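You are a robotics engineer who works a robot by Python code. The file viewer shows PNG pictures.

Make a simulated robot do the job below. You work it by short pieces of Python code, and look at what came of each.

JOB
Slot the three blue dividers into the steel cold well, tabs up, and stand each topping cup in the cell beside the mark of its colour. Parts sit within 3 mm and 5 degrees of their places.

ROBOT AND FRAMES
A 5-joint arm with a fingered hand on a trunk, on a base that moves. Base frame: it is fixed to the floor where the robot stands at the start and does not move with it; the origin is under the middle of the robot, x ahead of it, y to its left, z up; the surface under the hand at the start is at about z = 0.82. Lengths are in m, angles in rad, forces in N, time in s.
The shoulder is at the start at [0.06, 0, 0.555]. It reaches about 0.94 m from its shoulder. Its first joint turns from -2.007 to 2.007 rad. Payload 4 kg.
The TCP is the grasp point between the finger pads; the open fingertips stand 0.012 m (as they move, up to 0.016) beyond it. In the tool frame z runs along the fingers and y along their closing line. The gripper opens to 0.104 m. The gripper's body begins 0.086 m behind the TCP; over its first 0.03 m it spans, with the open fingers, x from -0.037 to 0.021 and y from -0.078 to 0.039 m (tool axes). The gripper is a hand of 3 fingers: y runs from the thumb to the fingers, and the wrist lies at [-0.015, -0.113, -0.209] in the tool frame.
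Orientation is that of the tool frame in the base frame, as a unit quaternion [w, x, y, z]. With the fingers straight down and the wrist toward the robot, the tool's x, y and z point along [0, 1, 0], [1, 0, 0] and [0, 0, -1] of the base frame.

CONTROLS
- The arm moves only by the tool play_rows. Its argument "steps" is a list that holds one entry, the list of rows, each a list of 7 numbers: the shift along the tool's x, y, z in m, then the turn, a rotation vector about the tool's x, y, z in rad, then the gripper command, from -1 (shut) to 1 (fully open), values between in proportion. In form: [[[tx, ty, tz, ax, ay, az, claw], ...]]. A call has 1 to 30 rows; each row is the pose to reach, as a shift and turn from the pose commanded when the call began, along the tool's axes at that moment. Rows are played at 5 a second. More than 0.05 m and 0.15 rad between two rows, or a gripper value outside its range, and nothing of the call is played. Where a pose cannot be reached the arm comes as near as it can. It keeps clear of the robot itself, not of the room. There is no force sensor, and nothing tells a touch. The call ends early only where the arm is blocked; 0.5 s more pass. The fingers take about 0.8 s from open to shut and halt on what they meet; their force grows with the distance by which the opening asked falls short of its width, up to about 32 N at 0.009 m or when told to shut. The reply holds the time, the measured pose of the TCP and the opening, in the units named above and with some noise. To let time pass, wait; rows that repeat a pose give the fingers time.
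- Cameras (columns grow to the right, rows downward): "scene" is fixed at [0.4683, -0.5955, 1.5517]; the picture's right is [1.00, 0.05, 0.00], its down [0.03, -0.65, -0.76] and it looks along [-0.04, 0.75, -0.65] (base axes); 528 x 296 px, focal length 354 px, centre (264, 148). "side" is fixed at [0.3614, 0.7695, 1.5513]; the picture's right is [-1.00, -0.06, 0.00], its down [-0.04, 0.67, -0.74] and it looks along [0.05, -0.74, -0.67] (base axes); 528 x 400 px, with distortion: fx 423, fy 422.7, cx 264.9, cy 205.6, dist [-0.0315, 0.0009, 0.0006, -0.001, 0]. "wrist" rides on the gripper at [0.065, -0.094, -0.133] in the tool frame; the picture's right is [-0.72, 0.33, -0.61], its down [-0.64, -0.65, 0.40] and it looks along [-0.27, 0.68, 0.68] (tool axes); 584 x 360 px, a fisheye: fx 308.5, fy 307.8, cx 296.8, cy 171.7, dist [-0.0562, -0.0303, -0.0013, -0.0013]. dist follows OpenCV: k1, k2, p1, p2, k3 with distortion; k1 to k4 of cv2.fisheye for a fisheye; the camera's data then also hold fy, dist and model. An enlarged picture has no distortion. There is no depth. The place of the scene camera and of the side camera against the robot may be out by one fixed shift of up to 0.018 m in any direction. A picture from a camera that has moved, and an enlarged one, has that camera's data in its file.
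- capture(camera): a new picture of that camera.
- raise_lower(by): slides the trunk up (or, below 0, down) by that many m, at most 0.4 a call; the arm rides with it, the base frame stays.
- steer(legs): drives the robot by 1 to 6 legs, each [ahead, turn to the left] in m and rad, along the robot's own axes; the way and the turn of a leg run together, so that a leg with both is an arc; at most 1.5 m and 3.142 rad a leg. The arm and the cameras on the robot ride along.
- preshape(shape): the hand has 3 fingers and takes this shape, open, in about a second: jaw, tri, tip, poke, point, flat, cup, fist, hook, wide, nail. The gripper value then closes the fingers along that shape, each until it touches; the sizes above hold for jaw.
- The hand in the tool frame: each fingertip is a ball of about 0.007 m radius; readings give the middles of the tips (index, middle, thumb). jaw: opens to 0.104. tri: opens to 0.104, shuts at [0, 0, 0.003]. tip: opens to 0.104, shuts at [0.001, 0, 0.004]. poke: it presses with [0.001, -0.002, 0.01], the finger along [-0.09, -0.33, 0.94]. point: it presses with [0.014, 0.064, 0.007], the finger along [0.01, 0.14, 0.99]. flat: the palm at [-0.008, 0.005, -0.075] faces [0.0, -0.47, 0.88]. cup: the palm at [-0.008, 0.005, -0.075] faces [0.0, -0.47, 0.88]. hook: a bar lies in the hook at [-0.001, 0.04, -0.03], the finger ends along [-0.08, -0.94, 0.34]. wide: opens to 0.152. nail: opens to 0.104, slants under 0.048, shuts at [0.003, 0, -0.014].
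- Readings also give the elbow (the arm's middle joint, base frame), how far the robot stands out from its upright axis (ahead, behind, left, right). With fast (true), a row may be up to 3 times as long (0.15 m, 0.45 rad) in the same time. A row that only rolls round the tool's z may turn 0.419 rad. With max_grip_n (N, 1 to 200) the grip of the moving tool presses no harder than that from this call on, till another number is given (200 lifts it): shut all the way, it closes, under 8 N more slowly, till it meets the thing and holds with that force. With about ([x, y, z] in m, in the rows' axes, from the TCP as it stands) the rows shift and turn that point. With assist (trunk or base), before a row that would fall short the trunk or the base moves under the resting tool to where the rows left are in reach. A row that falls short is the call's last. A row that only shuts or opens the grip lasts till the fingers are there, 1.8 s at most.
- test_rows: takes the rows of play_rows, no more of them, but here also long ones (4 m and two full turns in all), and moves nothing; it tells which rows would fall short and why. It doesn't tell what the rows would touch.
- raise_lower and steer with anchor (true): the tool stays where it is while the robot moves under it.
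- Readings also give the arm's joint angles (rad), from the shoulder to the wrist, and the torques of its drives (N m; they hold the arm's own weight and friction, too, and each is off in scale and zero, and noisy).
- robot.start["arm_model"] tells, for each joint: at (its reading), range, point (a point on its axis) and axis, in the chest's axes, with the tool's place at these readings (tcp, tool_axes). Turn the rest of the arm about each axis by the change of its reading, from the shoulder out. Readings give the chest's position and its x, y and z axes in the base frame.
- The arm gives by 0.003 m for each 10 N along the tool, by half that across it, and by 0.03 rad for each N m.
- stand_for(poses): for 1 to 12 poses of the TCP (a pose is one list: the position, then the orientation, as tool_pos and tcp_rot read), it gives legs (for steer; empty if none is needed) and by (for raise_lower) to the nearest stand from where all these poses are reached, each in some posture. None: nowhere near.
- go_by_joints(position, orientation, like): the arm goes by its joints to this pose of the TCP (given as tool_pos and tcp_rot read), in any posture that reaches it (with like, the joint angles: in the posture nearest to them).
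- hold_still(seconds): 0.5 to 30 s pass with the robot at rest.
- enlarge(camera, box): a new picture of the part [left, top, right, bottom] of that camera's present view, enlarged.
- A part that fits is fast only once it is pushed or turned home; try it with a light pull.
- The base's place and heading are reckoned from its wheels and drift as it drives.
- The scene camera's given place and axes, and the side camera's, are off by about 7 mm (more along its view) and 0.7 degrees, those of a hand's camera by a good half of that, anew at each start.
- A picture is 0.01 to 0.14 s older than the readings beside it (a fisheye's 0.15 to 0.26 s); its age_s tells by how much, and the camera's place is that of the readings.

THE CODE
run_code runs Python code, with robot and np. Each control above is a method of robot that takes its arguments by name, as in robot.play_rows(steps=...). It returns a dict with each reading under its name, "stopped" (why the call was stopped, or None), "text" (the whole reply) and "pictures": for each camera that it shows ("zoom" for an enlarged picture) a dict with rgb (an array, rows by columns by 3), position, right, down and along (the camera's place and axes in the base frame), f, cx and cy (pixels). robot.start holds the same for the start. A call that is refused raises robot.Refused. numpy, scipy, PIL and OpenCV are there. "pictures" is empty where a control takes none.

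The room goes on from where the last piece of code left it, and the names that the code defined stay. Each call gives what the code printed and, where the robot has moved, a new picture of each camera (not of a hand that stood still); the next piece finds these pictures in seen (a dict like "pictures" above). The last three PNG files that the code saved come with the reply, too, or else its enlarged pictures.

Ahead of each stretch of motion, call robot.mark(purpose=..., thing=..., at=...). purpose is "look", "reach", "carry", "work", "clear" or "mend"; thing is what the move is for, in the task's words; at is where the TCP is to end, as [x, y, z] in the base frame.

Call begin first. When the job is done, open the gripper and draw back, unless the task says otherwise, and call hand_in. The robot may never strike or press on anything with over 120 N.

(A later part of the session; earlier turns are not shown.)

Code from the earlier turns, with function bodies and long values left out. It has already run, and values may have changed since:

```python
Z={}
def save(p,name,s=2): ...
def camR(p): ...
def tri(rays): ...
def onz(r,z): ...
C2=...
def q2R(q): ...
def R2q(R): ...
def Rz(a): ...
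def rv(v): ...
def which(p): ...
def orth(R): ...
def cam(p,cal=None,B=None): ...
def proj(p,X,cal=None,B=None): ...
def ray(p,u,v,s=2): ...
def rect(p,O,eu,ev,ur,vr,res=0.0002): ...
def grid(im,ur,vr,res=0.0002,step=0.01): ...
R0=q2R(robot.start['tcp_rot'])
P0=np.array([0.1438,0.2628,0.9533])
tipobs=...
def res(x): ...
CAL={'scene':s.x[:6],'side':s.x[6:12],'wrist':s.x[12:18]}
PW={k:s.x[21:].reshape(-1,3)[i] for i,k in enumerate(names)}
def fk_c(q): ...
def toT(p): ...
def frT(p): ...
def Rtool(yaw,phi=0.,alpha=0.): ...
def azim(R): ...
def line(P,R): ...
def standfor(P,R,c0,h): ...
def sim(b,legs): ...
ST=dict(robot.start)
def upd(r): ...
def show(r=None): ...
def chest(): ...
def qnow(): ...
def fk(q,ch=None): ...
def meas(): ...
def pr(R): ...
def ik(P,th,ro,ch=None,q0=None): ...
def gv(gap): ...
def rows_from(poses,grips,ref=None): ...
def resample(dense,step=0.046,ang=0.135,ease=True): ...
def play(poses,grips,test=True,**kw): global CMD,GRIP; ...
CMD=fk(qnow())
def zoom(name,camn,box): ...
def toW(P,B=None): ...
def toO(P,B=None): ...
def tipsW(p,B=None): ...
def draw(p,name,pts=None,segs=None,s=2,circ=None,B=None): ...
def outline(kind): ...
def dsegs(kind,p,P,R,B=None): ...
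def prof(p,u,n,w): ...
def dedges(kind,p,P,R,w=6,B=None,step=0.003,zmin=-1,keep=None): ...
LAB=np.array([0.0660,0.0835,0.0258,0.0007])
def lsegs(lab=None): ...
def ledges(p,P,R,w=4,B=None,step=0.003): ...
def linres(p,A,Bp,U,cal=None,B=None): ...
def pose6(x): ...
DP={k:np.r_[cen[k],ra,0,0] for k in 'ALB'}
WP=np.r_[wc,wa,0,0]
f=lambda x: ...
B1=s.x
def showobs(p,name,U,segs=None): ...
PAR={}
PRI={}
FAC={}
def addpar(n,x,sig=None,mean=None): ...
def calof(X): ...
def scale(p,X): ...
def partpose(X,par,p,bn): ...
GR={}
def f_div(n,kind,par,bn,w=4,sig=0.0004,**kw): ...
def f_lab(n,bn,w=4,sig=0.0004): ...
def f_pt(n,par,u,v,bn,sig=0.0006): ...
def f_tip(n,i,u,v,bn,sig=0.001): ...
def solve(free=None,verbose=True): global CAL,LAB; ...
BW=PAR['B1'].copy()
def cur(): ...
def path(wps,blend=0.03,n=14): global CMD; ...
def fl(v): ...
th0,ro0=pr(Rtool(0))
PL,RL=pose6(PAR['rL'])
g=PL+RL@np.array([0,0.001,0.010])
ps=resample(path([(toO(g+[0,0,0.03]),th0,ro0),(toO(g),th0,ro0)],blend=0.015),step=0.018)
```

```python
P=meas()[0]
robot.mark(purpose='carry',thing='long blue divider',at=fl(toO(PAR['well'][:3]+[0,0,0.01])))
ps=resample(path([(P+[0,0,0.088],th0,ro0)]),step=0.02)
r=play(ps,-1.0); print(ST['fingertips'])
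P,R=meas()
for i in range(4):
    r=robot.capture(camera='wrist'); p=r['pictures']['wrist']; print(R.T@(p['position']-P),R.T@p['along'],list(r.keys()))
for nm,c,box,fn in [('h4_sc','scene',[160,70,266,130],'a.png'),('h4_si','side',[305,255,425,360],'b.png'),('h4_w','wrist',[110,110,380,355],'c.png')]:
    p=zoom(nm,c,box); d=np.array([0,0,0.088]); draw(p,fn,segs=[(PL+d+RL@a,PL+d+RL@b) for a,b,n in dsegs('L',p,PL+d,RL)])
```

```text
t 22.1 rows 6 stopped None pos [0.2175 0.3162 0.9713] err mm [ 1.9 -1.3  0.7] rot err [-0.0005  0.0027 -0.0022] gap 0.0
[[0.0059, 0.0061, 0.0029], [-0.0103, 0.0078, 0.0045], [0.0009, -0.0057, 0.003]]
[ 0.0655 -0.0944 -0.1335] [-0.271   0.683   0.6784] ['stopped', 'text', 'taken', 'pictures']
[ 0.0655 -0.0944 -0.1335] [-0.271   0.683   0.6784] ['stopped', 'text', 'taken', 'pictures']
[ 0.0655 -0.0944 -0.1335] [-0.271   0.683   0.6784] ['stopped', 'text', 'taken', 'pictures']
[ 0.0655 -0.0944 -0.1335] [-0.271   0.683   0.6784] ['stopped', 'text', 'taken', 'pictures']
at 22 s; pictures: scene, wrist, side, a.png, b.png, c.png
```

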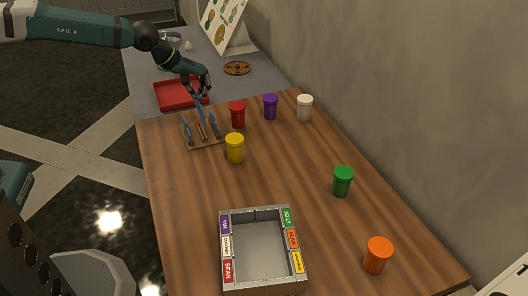

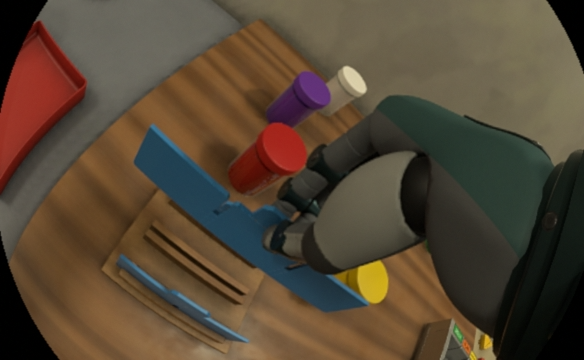

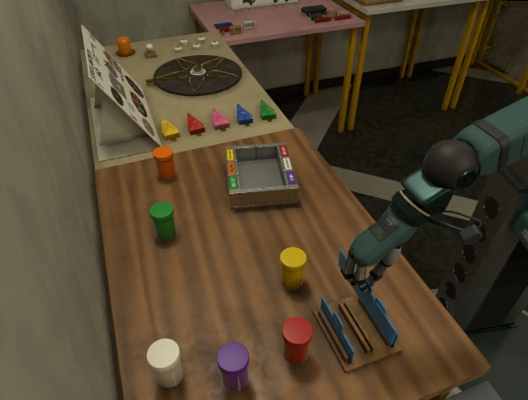

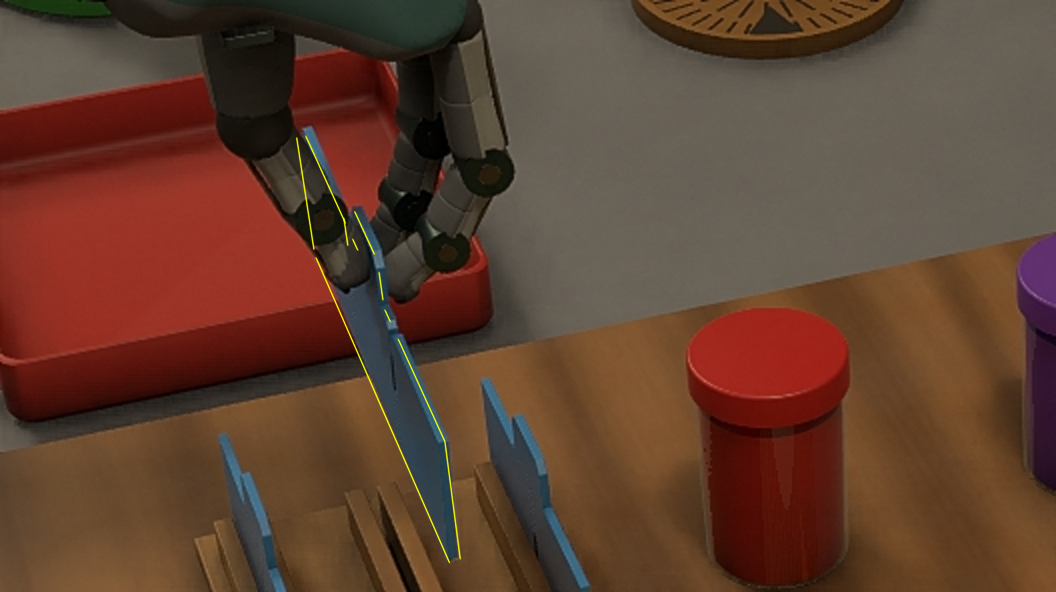

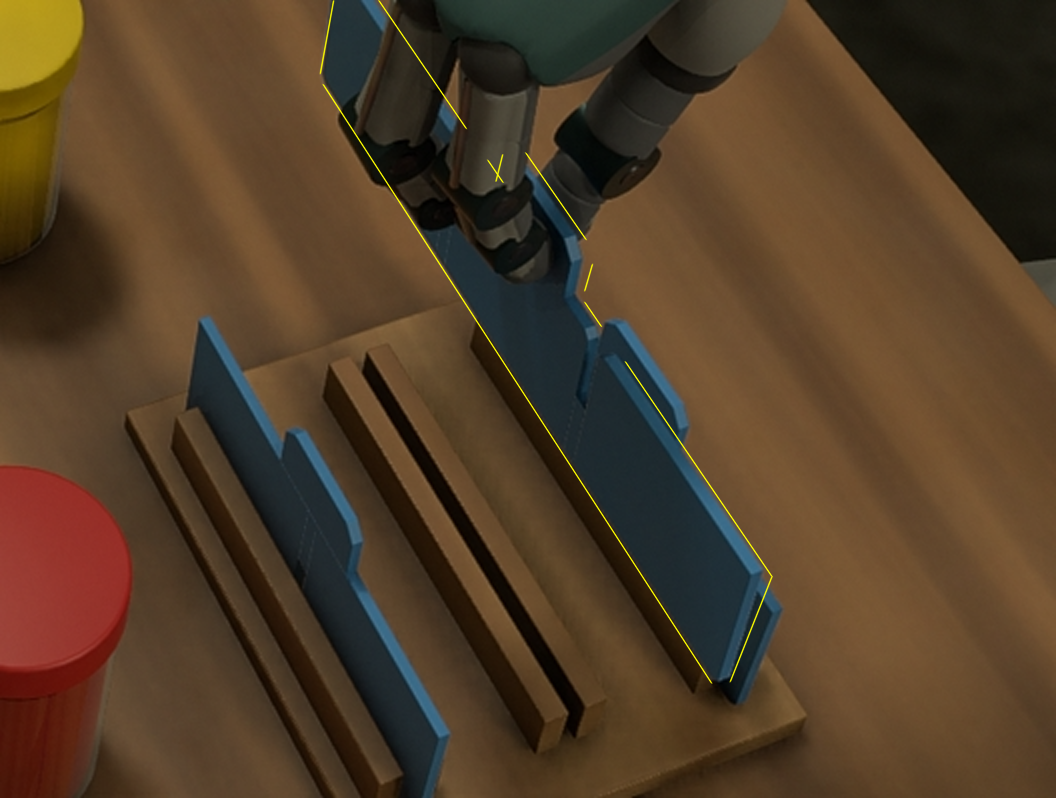

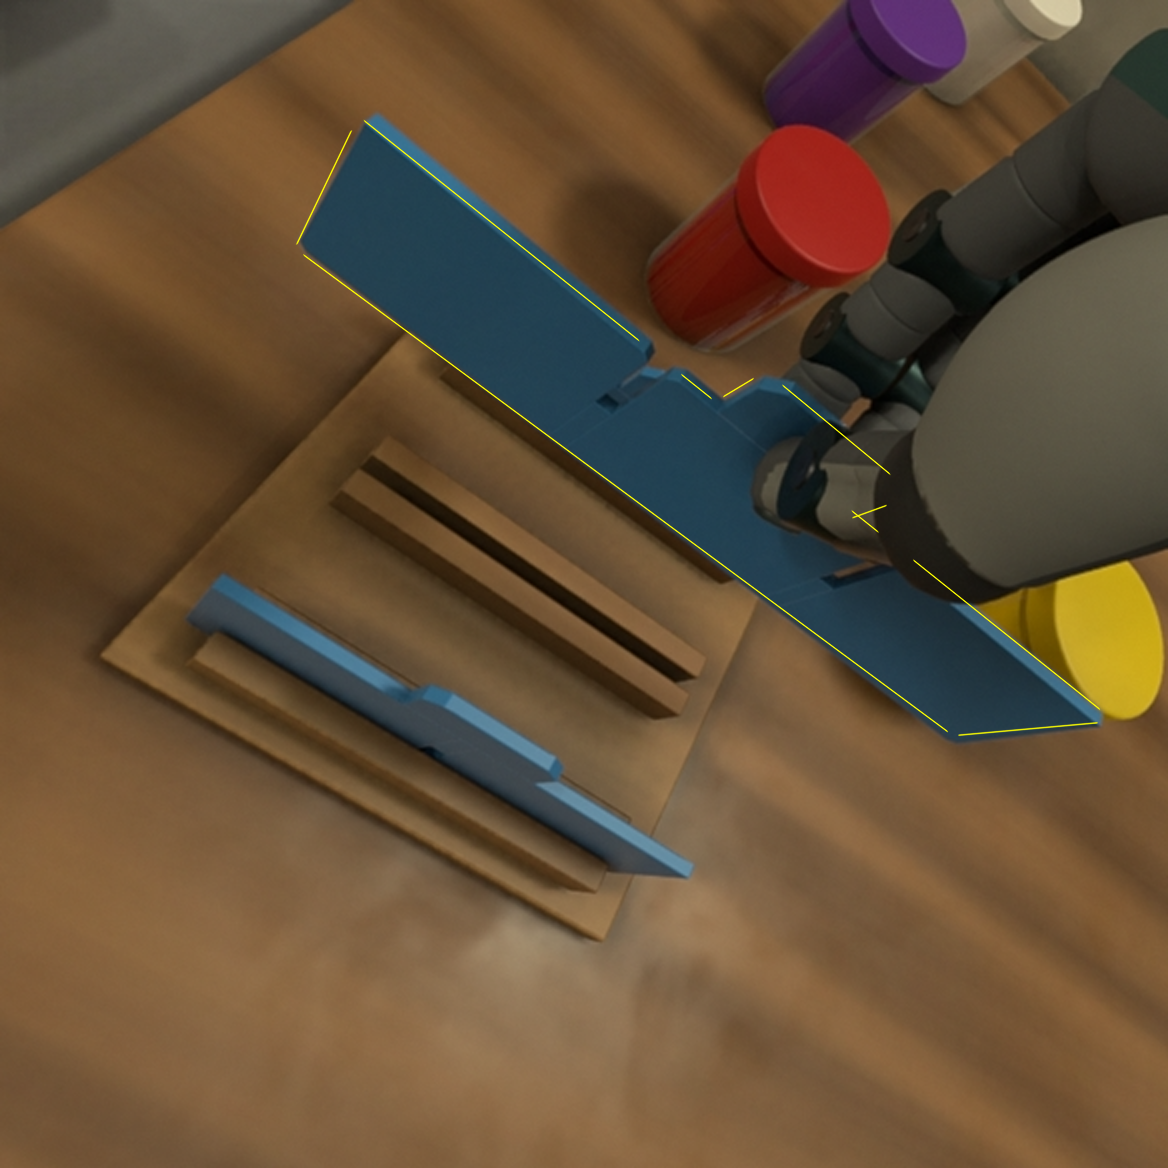

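```python
ws=[Z[n] for n in('rack_w','h1_w','h2_w','h3_w','h4_w')]
MP=np.mean([p['tool'][1].T@(p['position']-p['tool'][0]) for p in ws],0); MR=orth(np.mean([p['tool'][1].T@camR(p).T for p in ws],0)); print(MP,MR.T)
def toolW(p,B):
    P,R=p['tool']
    if len(B)>4: P=P+R@B[4:7]; R=R@rv(B[7:10])
    return toW(P,B),Rz(B[2])@R
def cam(p,cal=None,B=None):
    cal=cal or CAL; k=p.get('k') or p.setdefault('k',which(p)); c=cal[k]
    if k=='wrist':
        P,R=toolW(p,p.get('B',np.zeros(4)) if B is None else B); o=P+R@MP; R=R@MR
    else:
        if 'R0' not in p: p['R0']=orth(camR(p).T)
        o=np.array(p['position'],float); R=p['R0']
    return o+R@c[:3],R@rv(c[3:])
def tipsW(p,B=None):
    P,R=toolW(p,p['B'] if B is None else B); return P+p['tips']@R.T
def gB(X,bn): return X[bn] if isinstance(bn,str) else np.r_[X[bn[0]],X[bn[1]]]
def dep(bn): return [bn] if isinstance(bn,str) else list(bn)
def partpose(X,par,p,bn):
    if par in GR:
        P,R=toolW(p,gB(X,bn)); g=X[par]; return P+R@g[:3],R@GR[par]@rv(g[3:])
    return pose6(X[par])
def f_div(n,kind,par,bn,w=4,sig=0.0004,**kw):
    p=Z[n]; P,R=partpose(PAR,par,p,bn); o=dedges(kind,p,P,R,w=w,B=gB(PAR,bn),**kw)
    if len(o)<3: FAC.pop((n,par),None); return []
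    A,Bp,U=[np.array([x[i] for x in o]) for i in range(3)]; sc=scale(p,P)/sig
    def f(X):
        P,R=partpose(X,par,p,bn); return linres(p,P+A@R.T,P+Bp@R.T,U,calof(X),gB(X,bn))*sc
    FAC[(n,par)]=(f,[which(p),par]+dep(bn)); return U
def f_lab(n,bn,w=4,sig=0.0004,par='well'):
    p=Z[n]; o=ledges(p,*pose6(PAR[par]),w=w,B=gB(PAR,bn))
    if len(o)<3: FAC.pop((n,par),None); return []
    K=[x[0] for x in o]; U=np.array([x[1] for x in o]); sc=scale(p,PAR[par][:3])/sig
    def f(X):
        P,R=pose6(X[par]); S=np.array(lsegs(X['lab']))[K]; return linres(p,P+S[:,0]@R.T,P+S[:,1]@R.T,U,calof(X),gB(X,bn))*sc
    FAC[(n,par)]=(f,[which(p),par,'lab']+dep(bn)); return U
def f_pt(n,par,u,v,bn,sig=0.0006):
    p=Z[n]; sc=scale(p,PAR[par][:3])/sig
    FAC[(n,par)]=(lambda X:(proj(p,X[par][:3],calof(X),gB(X,bn))-[u/2,v/2])*sc,[which(p),par]+dep(bn))
def f_tip(n,i,u,v,bn,sig=0.001):
    p=Z[n]; sc=scale(p,tipsW(p,gB(PAR,bn))[i])/sig
    FAC[(n,'tip%d'%i)]=(lambda X:(proj(p,tipsW(p,gB(X,bn))[i],calof(X),gB(X,bn))-[u/2,v/2])*sc,[which(p)]+dep(bn))
def stop(name,pics):
    "average the tool pose of a stop and give it a small free error"
    w=[Z[n] for n in pics if which(Z[n])=='wrist']; P,R=Z[pics[0]]['tool']
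    if w:
        R2=orth(camR(w[0]).T)@MR.T; P2=w[0]['position']-R2@MP; P=(P+P2)/2; R=orth(R+R2)
    for n in pics: Z[n]['tool']=(P,R)
    addpar(name,np.zeros(6),[.0005]*3+[.002]*3); return P,R
stop('T0',['f_sc','f_si','rack_w']); stop('T1',['h1_sc','h1_si','h1_w']); stop('T2',['h2_sc','h2_w']); P4,R4=stop('T4',['h4_sc','h4_si','h4_w'])
for i,n,u,v in tipobs: f_tip(n,i,u,v,('B0','T0'),0.0015)
for n,i,u,v in [('h1_sc',2,398,300),('h1_sc',1,575,291),('h1_si',2,659,413),('h1_si',0,412,537),('h1_w',0,965,285),('h1_w',1,1031,336)]: f_tip(n,i,u,v,('B1','T1'),0.001)
def addgrip(name,Pw,Rw,P,R):
    P=toW(P); R=Rz(BW[2])@R; GR[name]=R.T@Rw; addpar(name,np.r_[R.T@(Pw-P),0,0,0],[.01]*3+[.2]*3)
addgrip('gL',PL+[0.0015,0,0.0885],RL,P4,R4)
for it,w in enumerate((7,4,3)):
    for n,bn in(('rack_w',('B0','T0')),('h1_w',('B1','T1')),('h2_w',('B1','T2'))):
        for k in 'ALB': f_div(n,k,'r'+k,bn,w=w,zmin=-0.028)
    f_div('h4_w','A','rA',('B1','T4'),w=w,zmin=-0.028)
    U={n:f_div(n,'L','gL',('B1','T4'),w=w) for n in('h4_sc','h4_si','h4_w')}
    solve(verbose=it==2)
BW=PAR['B1'].copy()
def rep(P,R): 
    return P,'yaw',np.degrees(np.arctan2(R[1,0],R[0,0])).round(2),'lean about length',np.degrees(-R[2,0]).round(2),'in-plane',np.degrees(R[2,1]).round(2)
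P,R=partpose(PAR,'gL',Z['h4_w'],('B1','T4')); print(rep(P,R))
for n,fn in zip(U,'abc'):
    Z[n]['B']=gB(PAR,('B1','T4')); showobs(Z[n],fn+'.png',U[n],[(P+R@a,P+R@b) for a,b,_ in dsegs('L',Z[n],P,R)])
```

```text
[ 0.0653 -0.094  -0.1339] [[-0.72    0.3256 -0.6128]
 [-0.6399 -0.6533  0.4046]
 [-0.2686  0.6835  0.6787]]
scene [ 0.0083 -0.0047 -0.005  -0.0024  0.002  -0.003 ] +- [2.5443 1.3279 1.1459 0.9956 2.1014 1.9312]
side [-0.011  -0.0103  0.0022 -0.0066 -0.0023 -0.0012] +- [1.4987 1.0943 0.9851 0.8889 2.0484 1.9225]
wrist [ 0.0026  0.0021  0.0026 -0.0021 -0.0002 -0.0023] +- [0.5533 0.6279 0.4788 2.3405 1.9392 2.4212]
sh [ 0.0088 -0.0033  0.0071] +- [2.7991 3.4275 3.2067]
well [ 0.4455 -0.137   0.8777  0.1905  0.      0.    ] +- [1.3155 1.0849 0.6974 2.7358 0.0998 0.0998]
lab [0.0662 0.0833 0.0256 0.0007] +- [0.0528 0.0631 0.052  0.01  ]
rA [ 0.1849  0.2891  0.8737  0.4253  0.0006 -0.    ] +- [0.6511 0.6842 0.6186 2.8019 2.3764 0.0999]
rL [ 0.226   0.3078  0.8737  0.4261 -0.0005 -0.    ] +- [0.6566 0.7053 0.6194 2.7558 1.6704 0.1   ]
rB [ 0.2671  0.3264  0.8737  0.4254 -0.0007  0.    ] +- [0.6647 0.7436 0.6245 2.8563 2.4882 0.1   ]
B0 [-0.  0.  0. -0.] +- [0.1    0.1    0.1    0.0993]
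B1 [ 0.0073 -0.006  -0.0144  0.0001] +- [1.06   0.9706 2.6256 0.3993]
red [0.3424 0.3625 0.9017] +- [0.8107 1.0195 0.7081]
purple [0.4486 0.4184 0.9018] +- [0.867  1.1676 0.7086]
white [0.5652 0.4204 0.9017] +- [0.8862 1.4023 0.7116]
yellow [0.3519 0.1966 0.9018] +- [0.8173 1.0484 0.7068]
green [0.6541 0.0735 0.9018] +- [1.0019 1.6379 0.7125]
orange [ 0.7061 -0.1508  0.9018] +- [1.4369 1.7587 0.715 ]
T0 [ 0.      0.      0.0001 -0.001   0.0006 -0.0002] +- [0.4991 0.4992 0.3992 1.6334 1.6838 1.8873]
T1 [ 0.0005 -0.0002 -0.0001  0.0023  0.     -0.0003] +- [0.3165 0.3061 0.3093 1.6437 1.663  1.3554]
T2 [-0.0008 -0.0001  0.     -0.     -0.0002 -0.0004] +- [0.3196 0.309  0.3278 1.8044 1.8792 1.4721]
T4 [ 0.0002  0.0002  0.0001 -0.0014 -0.0007  0.0007] +- [0.3189 0.3075 0.3292 1.607  1.7075 1.3781]
gL [ 0.0013 -0.001   0.0081  0.0154  0.0362 -0.0063] +- [0.4125 0.4159 0.5188 2.0824 1.8847 3.1602]
{'camprior': (12, 0.38), 'level': (8, 0.13), ('cups_sc1', 'red'): (2, 0.5), ('cups_si1', 'red'): (2, 0.37), ('cups_sc1', 'purple'): (2, 0.09), ('cups_si1', 'purple'): (2, 0.07), ('cups_sc1', 'white'): (2, 0.33), ('cups_si1', 'white'): (2, 0.17), ('cups_sc1', 'yellow'): (2, 0.19), ('cups_si1', 'yellow'): (2, 0.16), ('cups_sc2', 'green'): (2, 0.29), ('cups_si2', 'green'): (2, 0.39), ('cups_sc2', 'orange'): (2, 0.21), ('cups_si2', 'orange'): (2, 0.37), ('f_sc', 'tip0'): (2, 0.42), ('f_sc', 'tip1'): (2, 0.77), ('f_sc', 'tip2'): (2, 0.51), ('f_si', 'tip0'): (2, 0.36), ('f_si', 'tip1'): (2, 0.13), ('rack_w', 'tip0'): (2, 0.97), ('rack_w', 'tip1'): (2, 0.81), ('h1_sc', 'tip2'): (2, 0.55), ('h1_sc', 'tip1'): (2, 0.25), ('h1_si', 'tip2'): (2, 0.78), ('h1_si', 'tip0'): (2, 0.16), ('h1_w', 'tip0'): (2, 0.63), ('h1_w', 'tip1'): (2, 0.18), ('rack_sc', 'rA'): (59, 0.22), ('rack_sc', 'rL'): (65, 0.09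), ('rack_sc', 'rB'): (47, 0.2), ('rack_si2', 'rA'): (57, 0.09), ('rack_si2', 'rL'): (70, 0.12), ('rack_si2', 'rB'): (57, 0.13), ('rack_w', 'rA'): (41, 0.11), ('rack_w', 'rL'): (47, 0.05), ('rack_w', 'rB'): (10, 0.03), ('h1_w', 'rA'): (44, 0.21), ('h1_w', 'rL'): (69, 0.08), ('h1_w', 'rB'): (50, 0.12), ('well_sc1', 'well'): (151, 0.11), ('well_sc2', 'well'): (122, 0.1), ('well_si1', 'well'): (264, 0.06), ('h2_w', 'rA'): (37, 0.11), ('h2_w', 'rL'): (24, 0.06), ('h2_w', 'rB'): (9, 0.18), ('h4_w', 'rA'): (43, 0.13), ('h4_sc', 'gL'): (112, 0.12), ('h4_si', 'gL'): (82, 0.22), ('h4_w', 'gL'): (129, 0.2)}
(array([0.2279, 0.3079, 0.9631]), 'yaw', np.float64(23.98), 'lean about length', np.float64(2.0), 'in-plane', np.float64(0.74))
at 22 s; pictures: a.png, b.png, c.png
```

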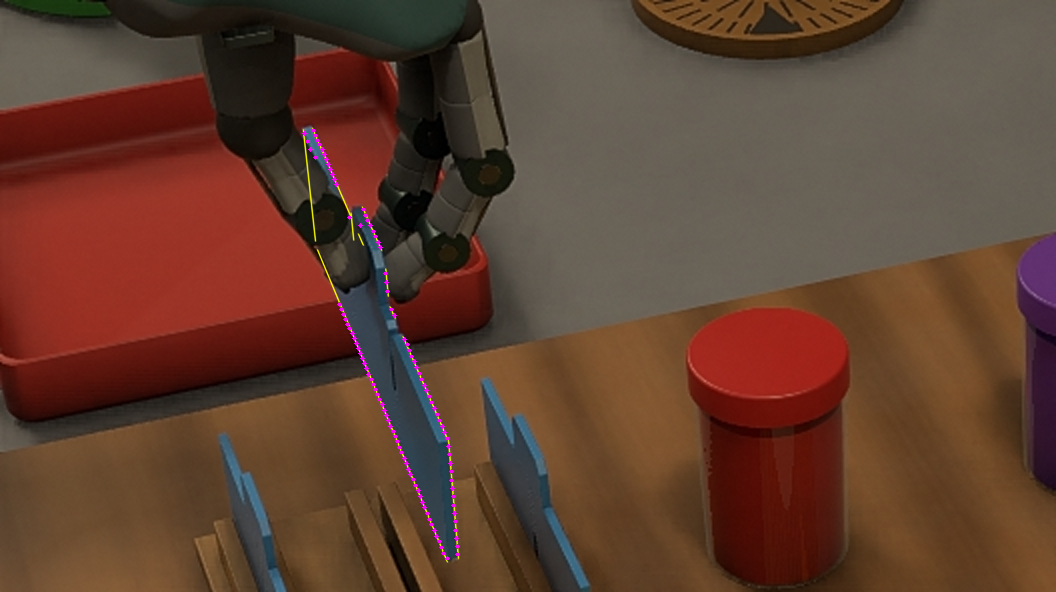

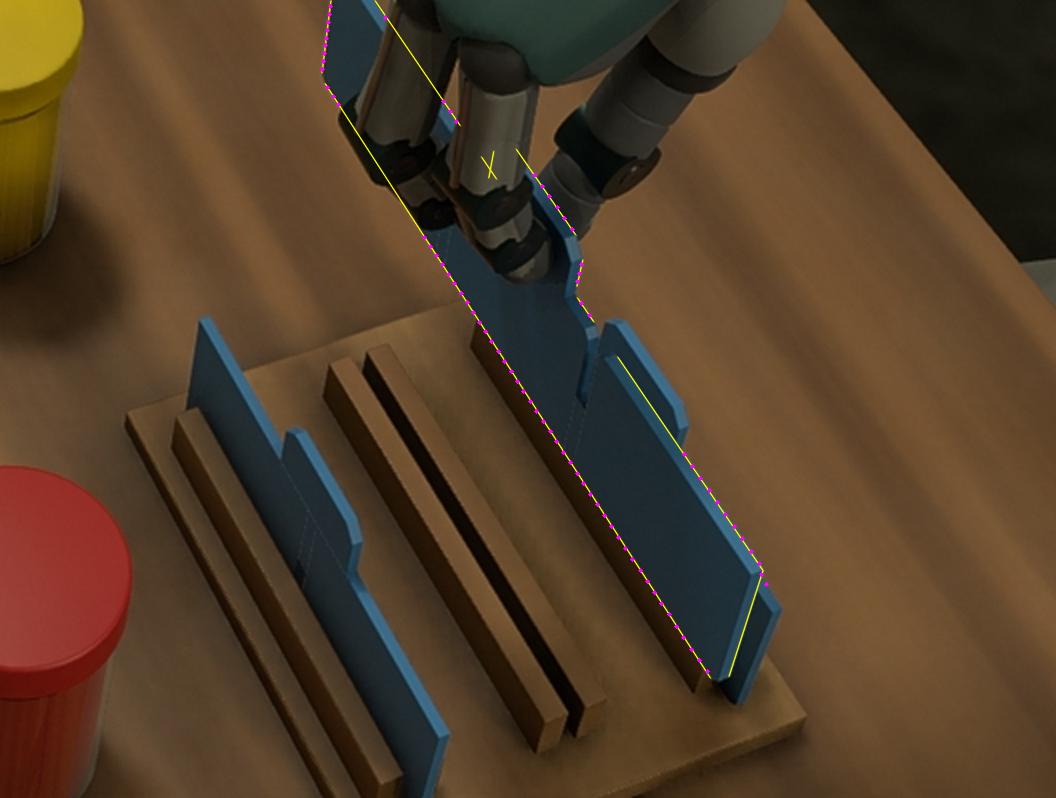

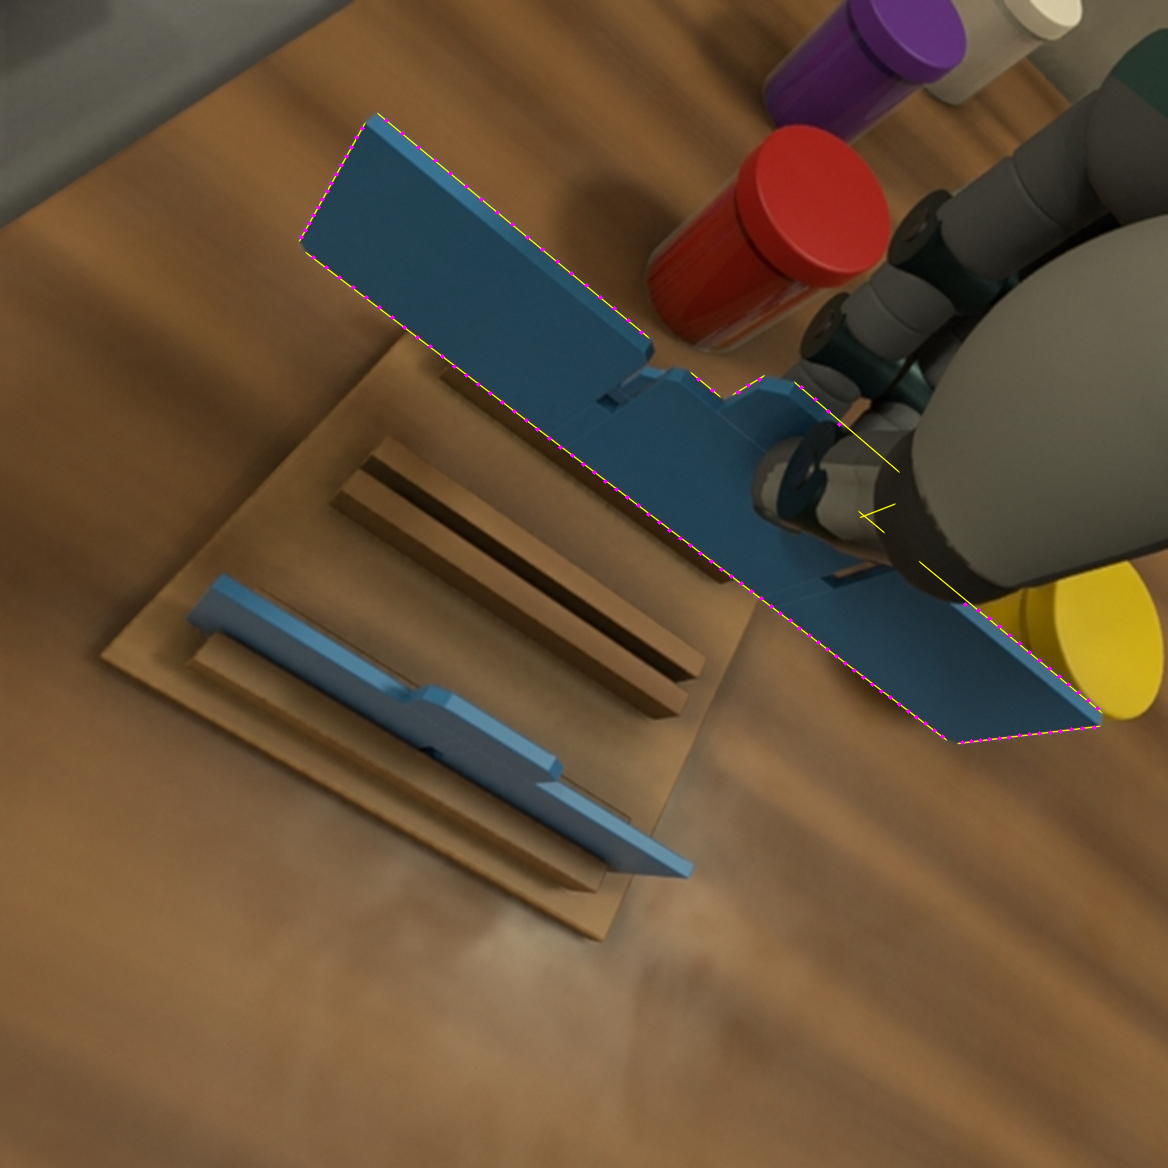

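```python
def tool_for(par,Pp,Rp):
    "odom tool pose that puts the held part at world pose Pp,Rp"
    g=PAR[par]; R=Rp@(GR[par]@rv(g[3:])).T; P=Pp-R@g[:3]; return toO(P),Rz(-BW[2])@R
Pw,Rw=pose6(PAR['well'])
Pt,Rt=tool_for('gL',Pw,Rw); c,h=chest(); s,rr,j=standfor(Pt,Rt,c,h); print(s,rr,j,np.degrees(h),pr(Rt))
robot.mark(purpose='carry',thing='long blue divider',at=fl(Pt))
r=upd(robot.steer(legs=[[float(s),0.0]])); show(r)
c,h=chest(); print(standfor(Pt,Rt,c,h))
```

```text
-0.3234582095542818 0.6102493145702937 -91.53010835138305 102.82712342292248 (np.float64(2.4625529320536073), -0.023528799745963835)
stopped None; t 24.4; tool_pos [0.2873, 0.0014, 0.9722]; tcp_rot [-0.001, 0.534, 0.845, -0.001]; finger_gap 0.0; joint angles [1.351, 0.401, 0.0, 1.477, 0.0, 0.621, 0.0]; robot x, y, heading [-0.261, -0.3328, 1.795]; chest position [-0.2623, -0.3391, 0.9532]; stands out [0.286, 0.286, 0.326, 0.661]; 
(np.float64(-0.002776920971375627), np.float64(0.6127722101920389), np.float64(-91.40642698280803))
at 24 s; pictures: scene, wrist, side
```

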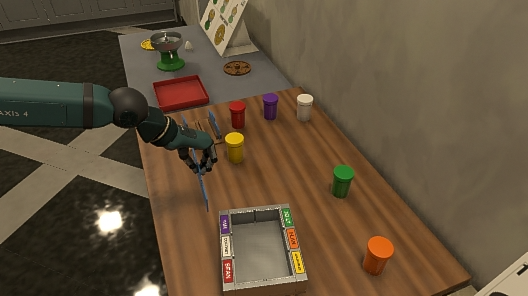

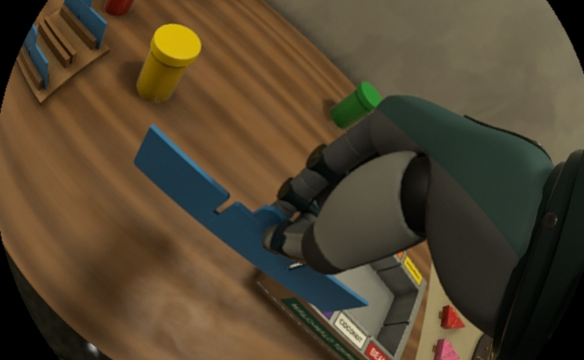

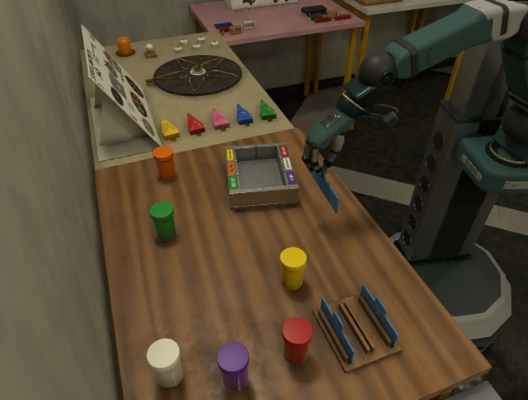

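```python
FULL={'scene':robot.start['pictures']['scene'],'side':robot.start['pictures']['side']}
def boxfor(camn,pts,m=8):
    p=FULL[camn]; u=proj(p,np.array(pts)); W,H=(528,296) if camn=='scene' else (528,400)
    if camn=='side':
        x=(u-[p['cx'],p['cy']])/p['f']; r2=(x**2).sum(1)[:,None]; u=x*(1-0.0315*r2)*p['f']+[p['cx'],p['cy']]
    lo=u.min(0)-m; hi=u.max(0)+m; c=(lo+hi)/2; hw=max((hi-lo)[0],(hi-lo)[1]*W/H,W/6)/2; hh=hw*H/W
    c=np.clip(c,[hw,hh],[W-hw,H-hh]); return [c[0]-hw,c[1]-hh,c[0]+hw,c[1]+hh]
def corners(kind,P,R):
    h=0.092 if kind=='L' else 0.062; return [P+R@np.array([0,y,z]) for y in(-h,h) for z in(0.005,-0.045)]
def heldW(par):
    P,R=meas(); P=toW(P); R=Rz(BW[2])@R; g=PAR[par]; return P+R@g[:3],R@GR[par]@rv(g[3:])
def newstand(name):
    addpar(name,BW,[.05,.05,.05,.0005],np.r_[BW[:3],0])
def newgrip(old,new):
    GR[new]=GR[old]; addpar(new,PAR[old],[.003]*3+[.05]*3)
def look(tag,stand,kind,gpar,wbox=(110,110,380,355),ws=(10,5,3),labels=True,extra=None,m=10,keep=None,save=True,wpar='well',freewell=False):
    global BW
    P,R=heldW(gpar); cs=corners(kind,P,R); ns=[tag+'_sc',tag+'_si',tag+'_w']
    zoom(ns[0],'scene',boxfor('scene',cs,m)); zoom(ns[1],'side',boxfor('side',cs,m)); zoom(ns[2],'wrist',wbox)
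    stop('T'+tag,ns); bn=(stand,'T'+tag); U={}
    for w in ws:
        for n in ns:
            U[n]=list(f_div(n,kind,gpar,bn,w=w,keep=keep))
        if w<=5:
            if labels: U[ns[2]]+=list(f_lab(ns[2],bn,w=w,par=wpar))
            if extra: extra(ns,bn,w)
        solve([stand,'T'+tag,gpar],verbose=False)
    BW=PAR[stand].copy(); P,R=partpose(PAR,gpar,Z[ns[2]],bn)
    print(stand,BW,'T',PAR['T'+tag],gpar,PAR[gpar]); print(rep(P,R))
    print({k:(len(f(PAR)),round(float(np.median(np.abs(f(PAR)))),2)) for k,(f,d) in FAC.items() if k[0] in ns})
    for n,fn in zip(ns,'abc'):
        Z[n]['B']=gB(PAR,bn)
        if save: showobs(Z[n],fn+'.png',U[n],[(P+R@a,P+R@b) for a,b,_ in dsegs(kind,Z[n],P,R)])
    return P,R
newstand('B2'); 
P,R=look('s2','B2','L','gL',wbox=(130,110,440,360),ws=(16,8,5,3))
Pt,Rt=tool_for('gL',Pw,Rw); c,h=chest(); print(standfor(Pt,Rt,c,h))
```

```text
B2 [ 0.0084  0.0101 -0.0631  0.0001] T [ 0.      0.     -0.0001  0.0044 -0.0078  0.0001] gL [ 0.0013 -0.001   0.008   0.0145  0.0367 -0.0065]
(array([ 0.2941, -0.006 ,  0.9632]), 'yaw', np.float64(21.12), 'lean about length', np.float64(2.35), 'in-plane', np.float64(0.36))
{('s2_sc', 'gL'): (88, 0.69), ('s2_si', 'gL'): (95, 0.41), ('s2_w', 'gL'): (126, 0.23), ('s2_w', 'well'): (38, 6.15)}
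(np.float64(-0.03565616692482463), np.float64(0.6200341700948312), np.float64(-88.53129433502434))
at 24 s; pictures: a.png, b.png, c.png
```

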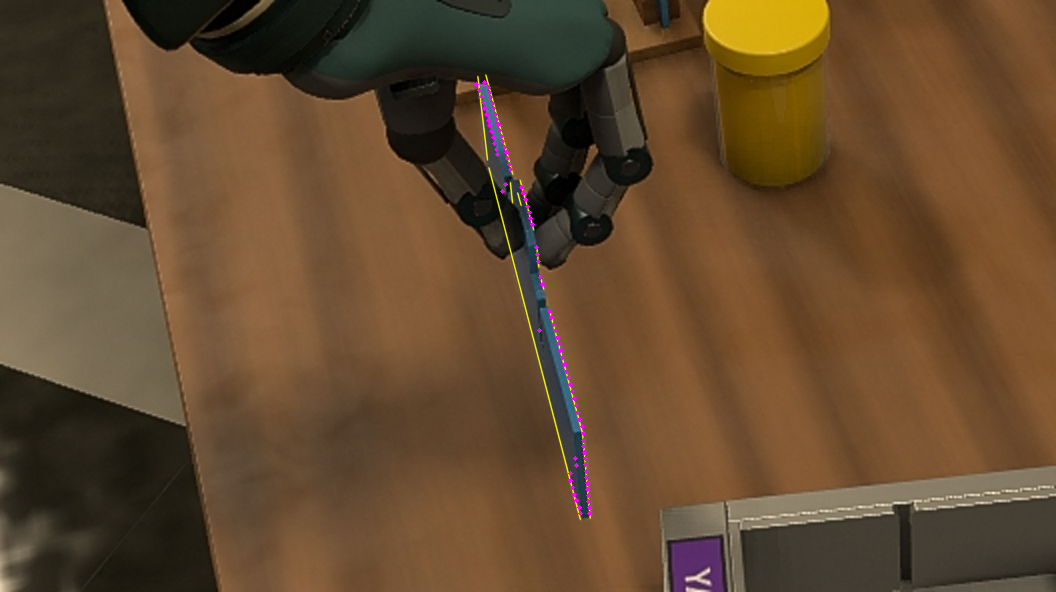

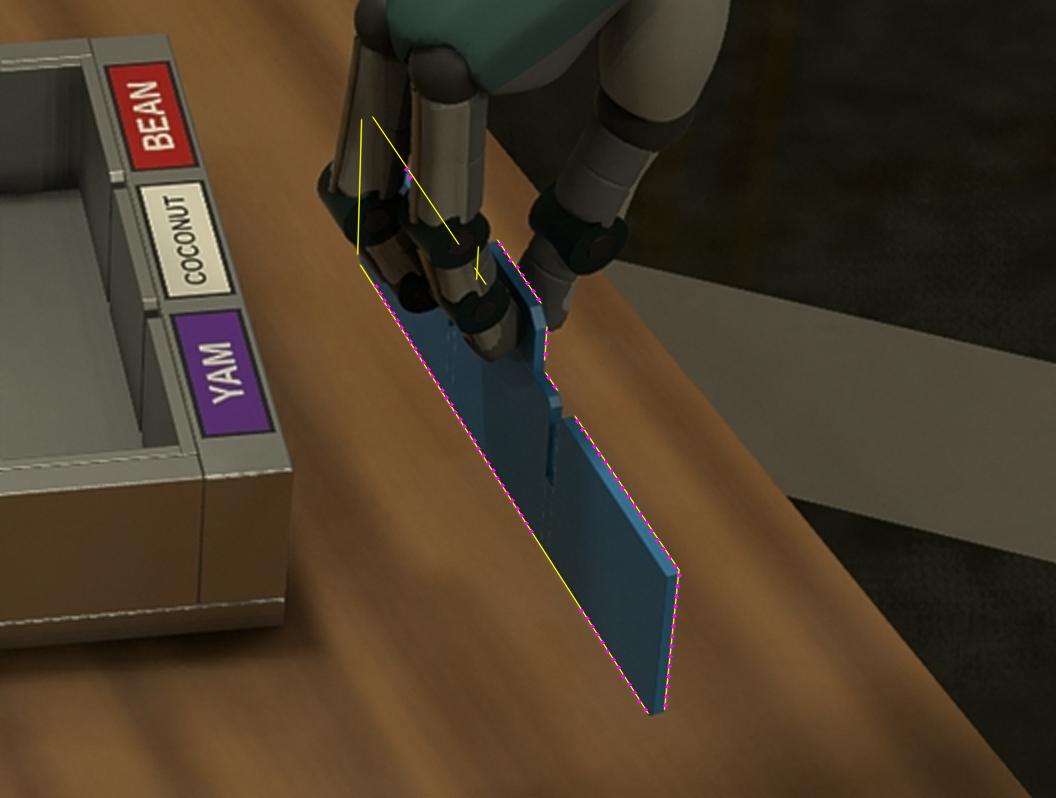

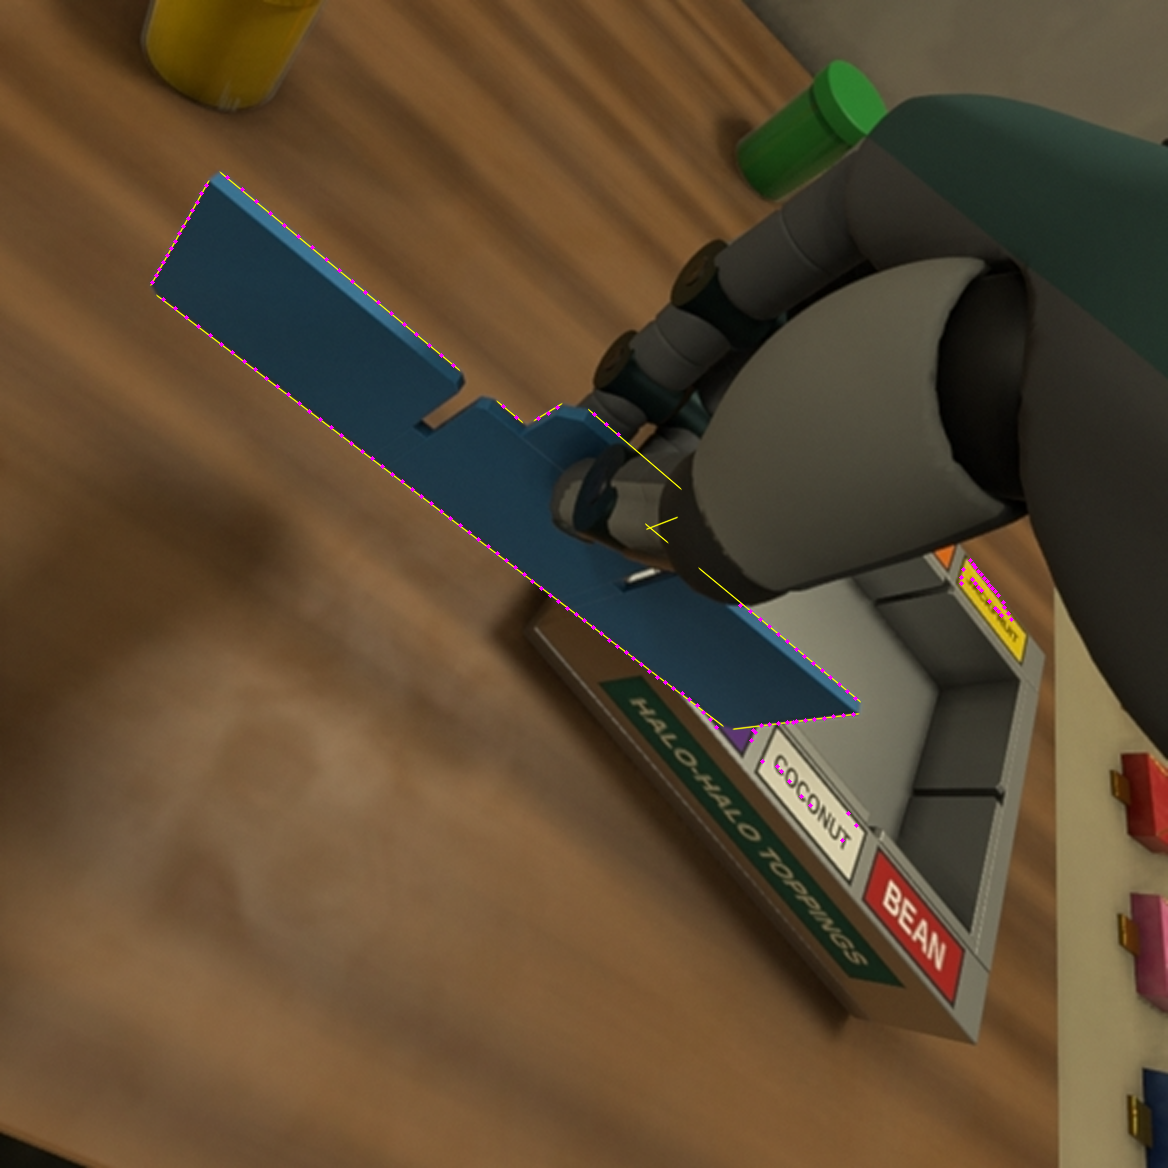

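```python
WCOR={'bean':[-0.0863,-0.1025,0],'jack':[0.0863,-0.1025,0],'yam':[-0.0863,0.1025,0],'jel':[0.0863,0.1025,0]}
def f_loc(n,par,loc,u,v,bn,sig=0.001,key=None):
    p=Z[n]; sc=scale(p,PAR[par][:3])/sig
    def f(X):
        P,R=partpose(X,par,p,bn); return (proj(p,P+R@np.array(loc),calof(X),gB(X,bn))-[u/2,v/2])*sc
    FAC[(n,key or 'loc%s'%(loc,))]=(f,[which(p),par]+dep(bn))
def refit(tag,stand,kind,gpar,ws=(4,3),labels=True,extra=None,keep=None,free=None,save=True,wpar='well'):
    global BW
    ns=[tag+'_sc',tag+'_si',tag+'_w']; bn=(stand,'T'+tag); U={}
    for w in ws:
        for n in ns: U[n]=list(f_div(n,kind,gpar,bn,w=w,keep=keep))
        if w<=4:
            if labels: U[ns[2]]+=list(f_lab(ns[2],bn,w=min(w,3),par=wpar))
            if extra: extra(ns,bn,w)
        solve(free or [stand,'T'+tag,gpar],verbose=False)
    BW=PAR[stand].copy(); P,R=partpose(PAR,gpar,Z[ns[2]],bn)
    print(stand,BW,'T',PAR['T'+tag],gpar,PAR[gpar]); print(rep(P,R))
    print({k:(len(f(PAR)),round(float(np.median(np.abs(f(PAR)))),2)) for k,(f,d) in FAC.items() if k[0] in ns})
    for n,fn in zip(ns,'abc'):
        Z[n]['B']=gB(PAR,bn)
        if save: showobs(Z[n],fn+'.png',U[n],[(P+R@a,P+R@b) for a,b,_ in dsegs(kind,Z[n],P,R)])
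    return P,R
def shoot(tag,kind,gpar,wbox=(110,110,400,360),m=10,more=[]):
    P,R=heldW(gpar); cs=corners(kind,P,R)+list(more); ns=[tag+'_sc',tag+'_si',tag+'_w']
    zoom(ns[0],'scene',boxfor('scene',cs,m)); zoom(ns[1],'side',boxfor('side',cs,m)); zoom(ns[2],'wrist',wbox); stop('T'+tag,ns)
def newstand(name,syaw=0.015):
    addpar(name,BW,[.05,.05,syaw,.0005],np.r_[BW[:3],0])
BW=PAR['B1'].copy(); newstand('B2'); PAR['Ts2']*=0
FAC.pop(('s2_w','well'))
f_loc('s2_w','well',WCOR['bean'],977,1043,('B2','Ts2')); f_loc('s2_w','well',WCOR['jack'],1046,655,('B2','Ts2'))
for n in('s2_sc','s2_si'): FAC.pop((n,'gL'))
solve(['B2'],verbose=False); print(PAR['B2'])
P,R=refit('s2','B2','L','gL',ws=(5,4,3))
Pt,Rt=tool_for('gL',Pw,Rw); c,h=chest(); print(standfor(Pt,Rt,c,h))
```

```text
[ 0.0064 -0.004  -0.0114  0.    ]
B2 [ 0.0083  0.0099 -0.062   0.    ] T [ 0.      0.     -0.      0.0048 -0.0045  0.0009] gL [ 0.0013 -0.001   0.008   0.0137  0.0366 -0.0069]
(array([ 0.2941, -0.0059,  0.9631]), 'yaw', np.float64(21.13), 'lean about length', np.float64(2.37), 'in-plane', np.float64(0.51))
{('s2_w', 'gL'): (126, 0.23), ('s2_w', 'loc[-0.0863, -0.1025, 0]'): (2, 11.3), ('s2_w', 'loc[0.0863, -0.1025, 0]'): (2, 11.39), ('s2_sc', 'gL'): (88, 0.74), ('s2_si', 'gL'): (96, 0.49), ('s2_w', 'well'): (28, 1.01)}
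(np.float64(-0.03605771152852925), np.float64(0.6198569381707639), np.float64(-88.52484595158481))
at 24 s; pictures: a.png, b.png, c.png
```

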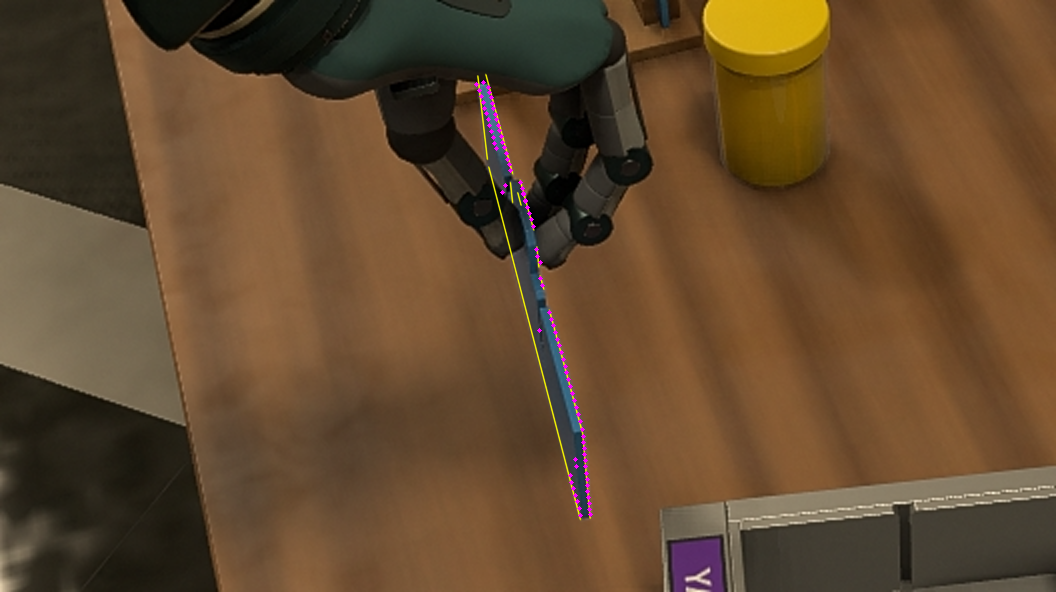

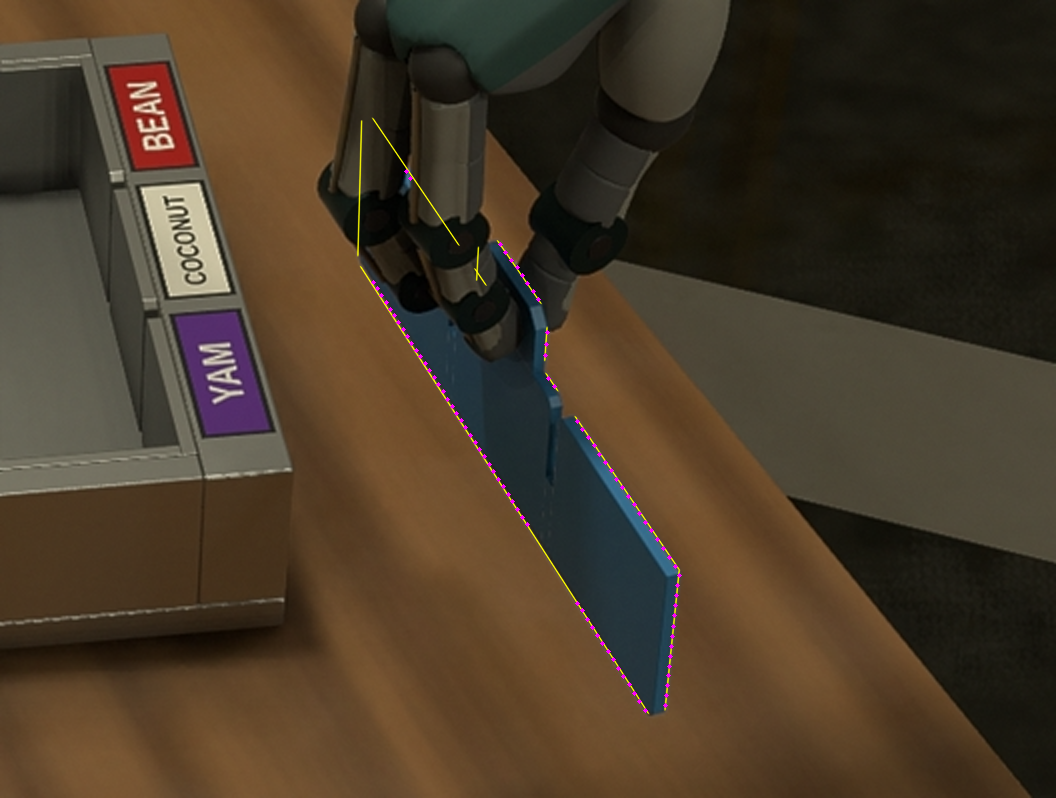

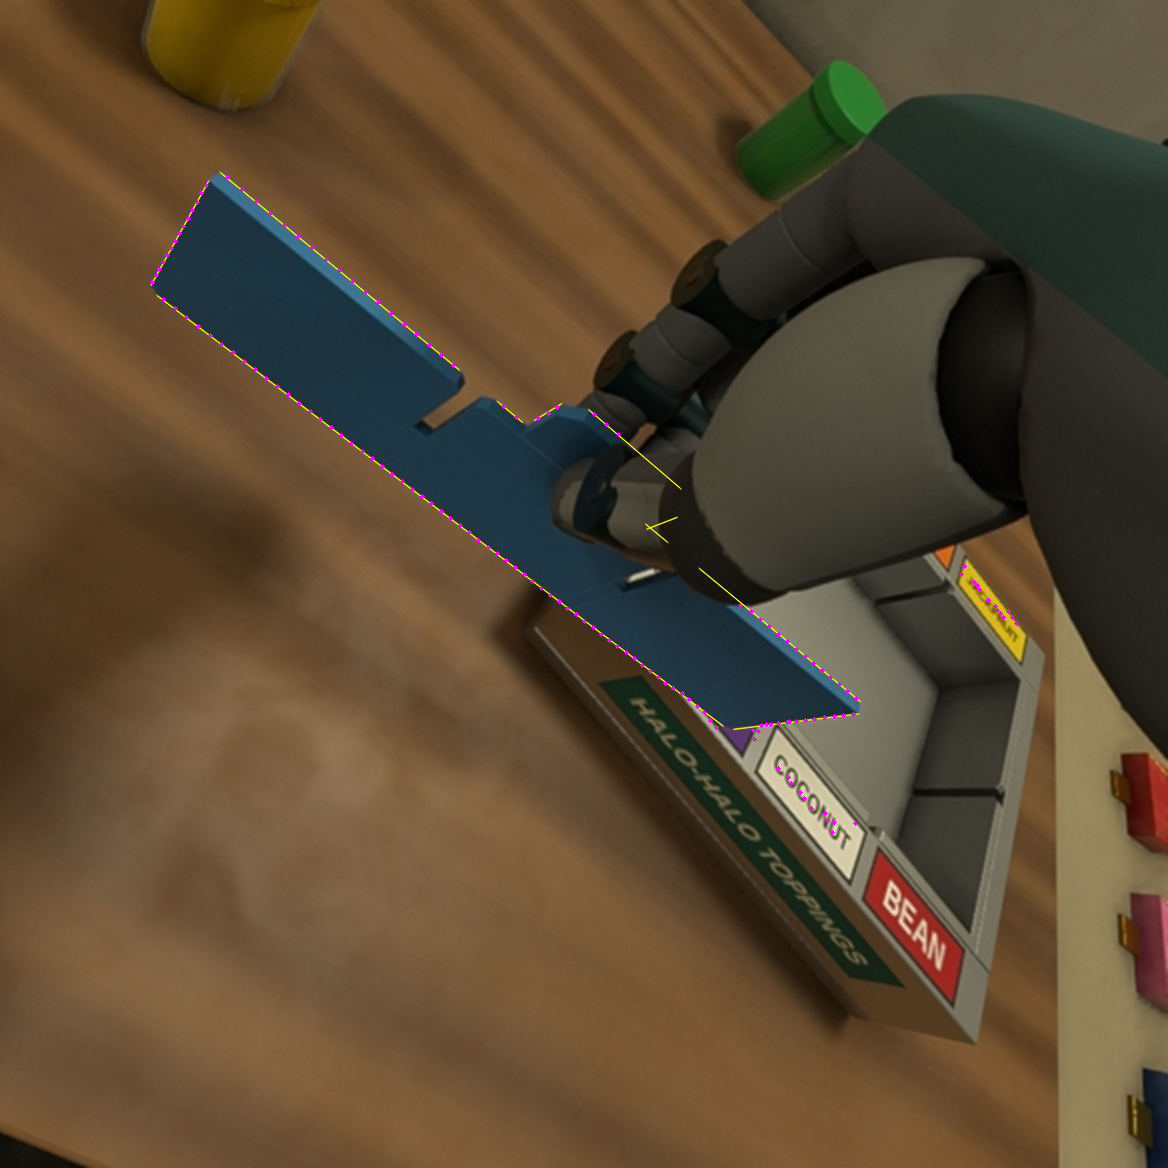

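```python
PAR['B2']=np.array([0.0064,-0.004,-0.0114,0]); PAR['Ts2']*=0; bn=('B2','Ts2')
P,R=partpose(PAR,'gL',Z['s2_w'],bn); print(rep(P,R))
for n,fn in zip(['s2_sc','s2_si','s2_w'],'abc'):
    Z[n]['B']=gB(PAR,bn); showobs(Z[n],fn+'.png',[],[(P+R@a,P+R@b) for a,b,_ in dsegs('L',Z[n],P,R)]+[(Pw+Rw@a,Pw+Rw@b) for a,b,_ in lsegs()])
im=Z['s2_sc']['rgb']; print(im[200,278:292], im[150,258:275])
```

```text
(array([ 0.2926, -0.0053,  0.9631]), 'yaw', np.float64(24.08), 'lean about length', np.float64(2.1), 'in-plane', np.float64(0.77))
[[ 56  61  67]
 [ 55  61  66]
 [ 51  59  65]
 [ 44  59  69]
 [ 50  80  96]
 [ 63 106 129]
 [ 53 103 129]
 [ 58 104 129]
 [ 72  99 115]
 [ 97  92  89]
 [117  87  65]
 [123  85  53]
 [120  82  49]
 [120  82  50]] [[109  76  49]
 [110  77  50]
 [111  83  61]
 [ 91  75  63]
 [ 71  66  62]
 [ 67  67  68]
 [ 67  68  69]
 [ 66  67  68]
 [ 67  67  69]
 [ 64  68  72]
 [ 45  59  67]
 [ 25  48  61]
 [ 20  45  59]
 [ 22  39  48]
 [ 46  42  37]
 [132 104  80]
 [132  92  57]]
at 24 s; pictures: a.png, b.png, c.png
```

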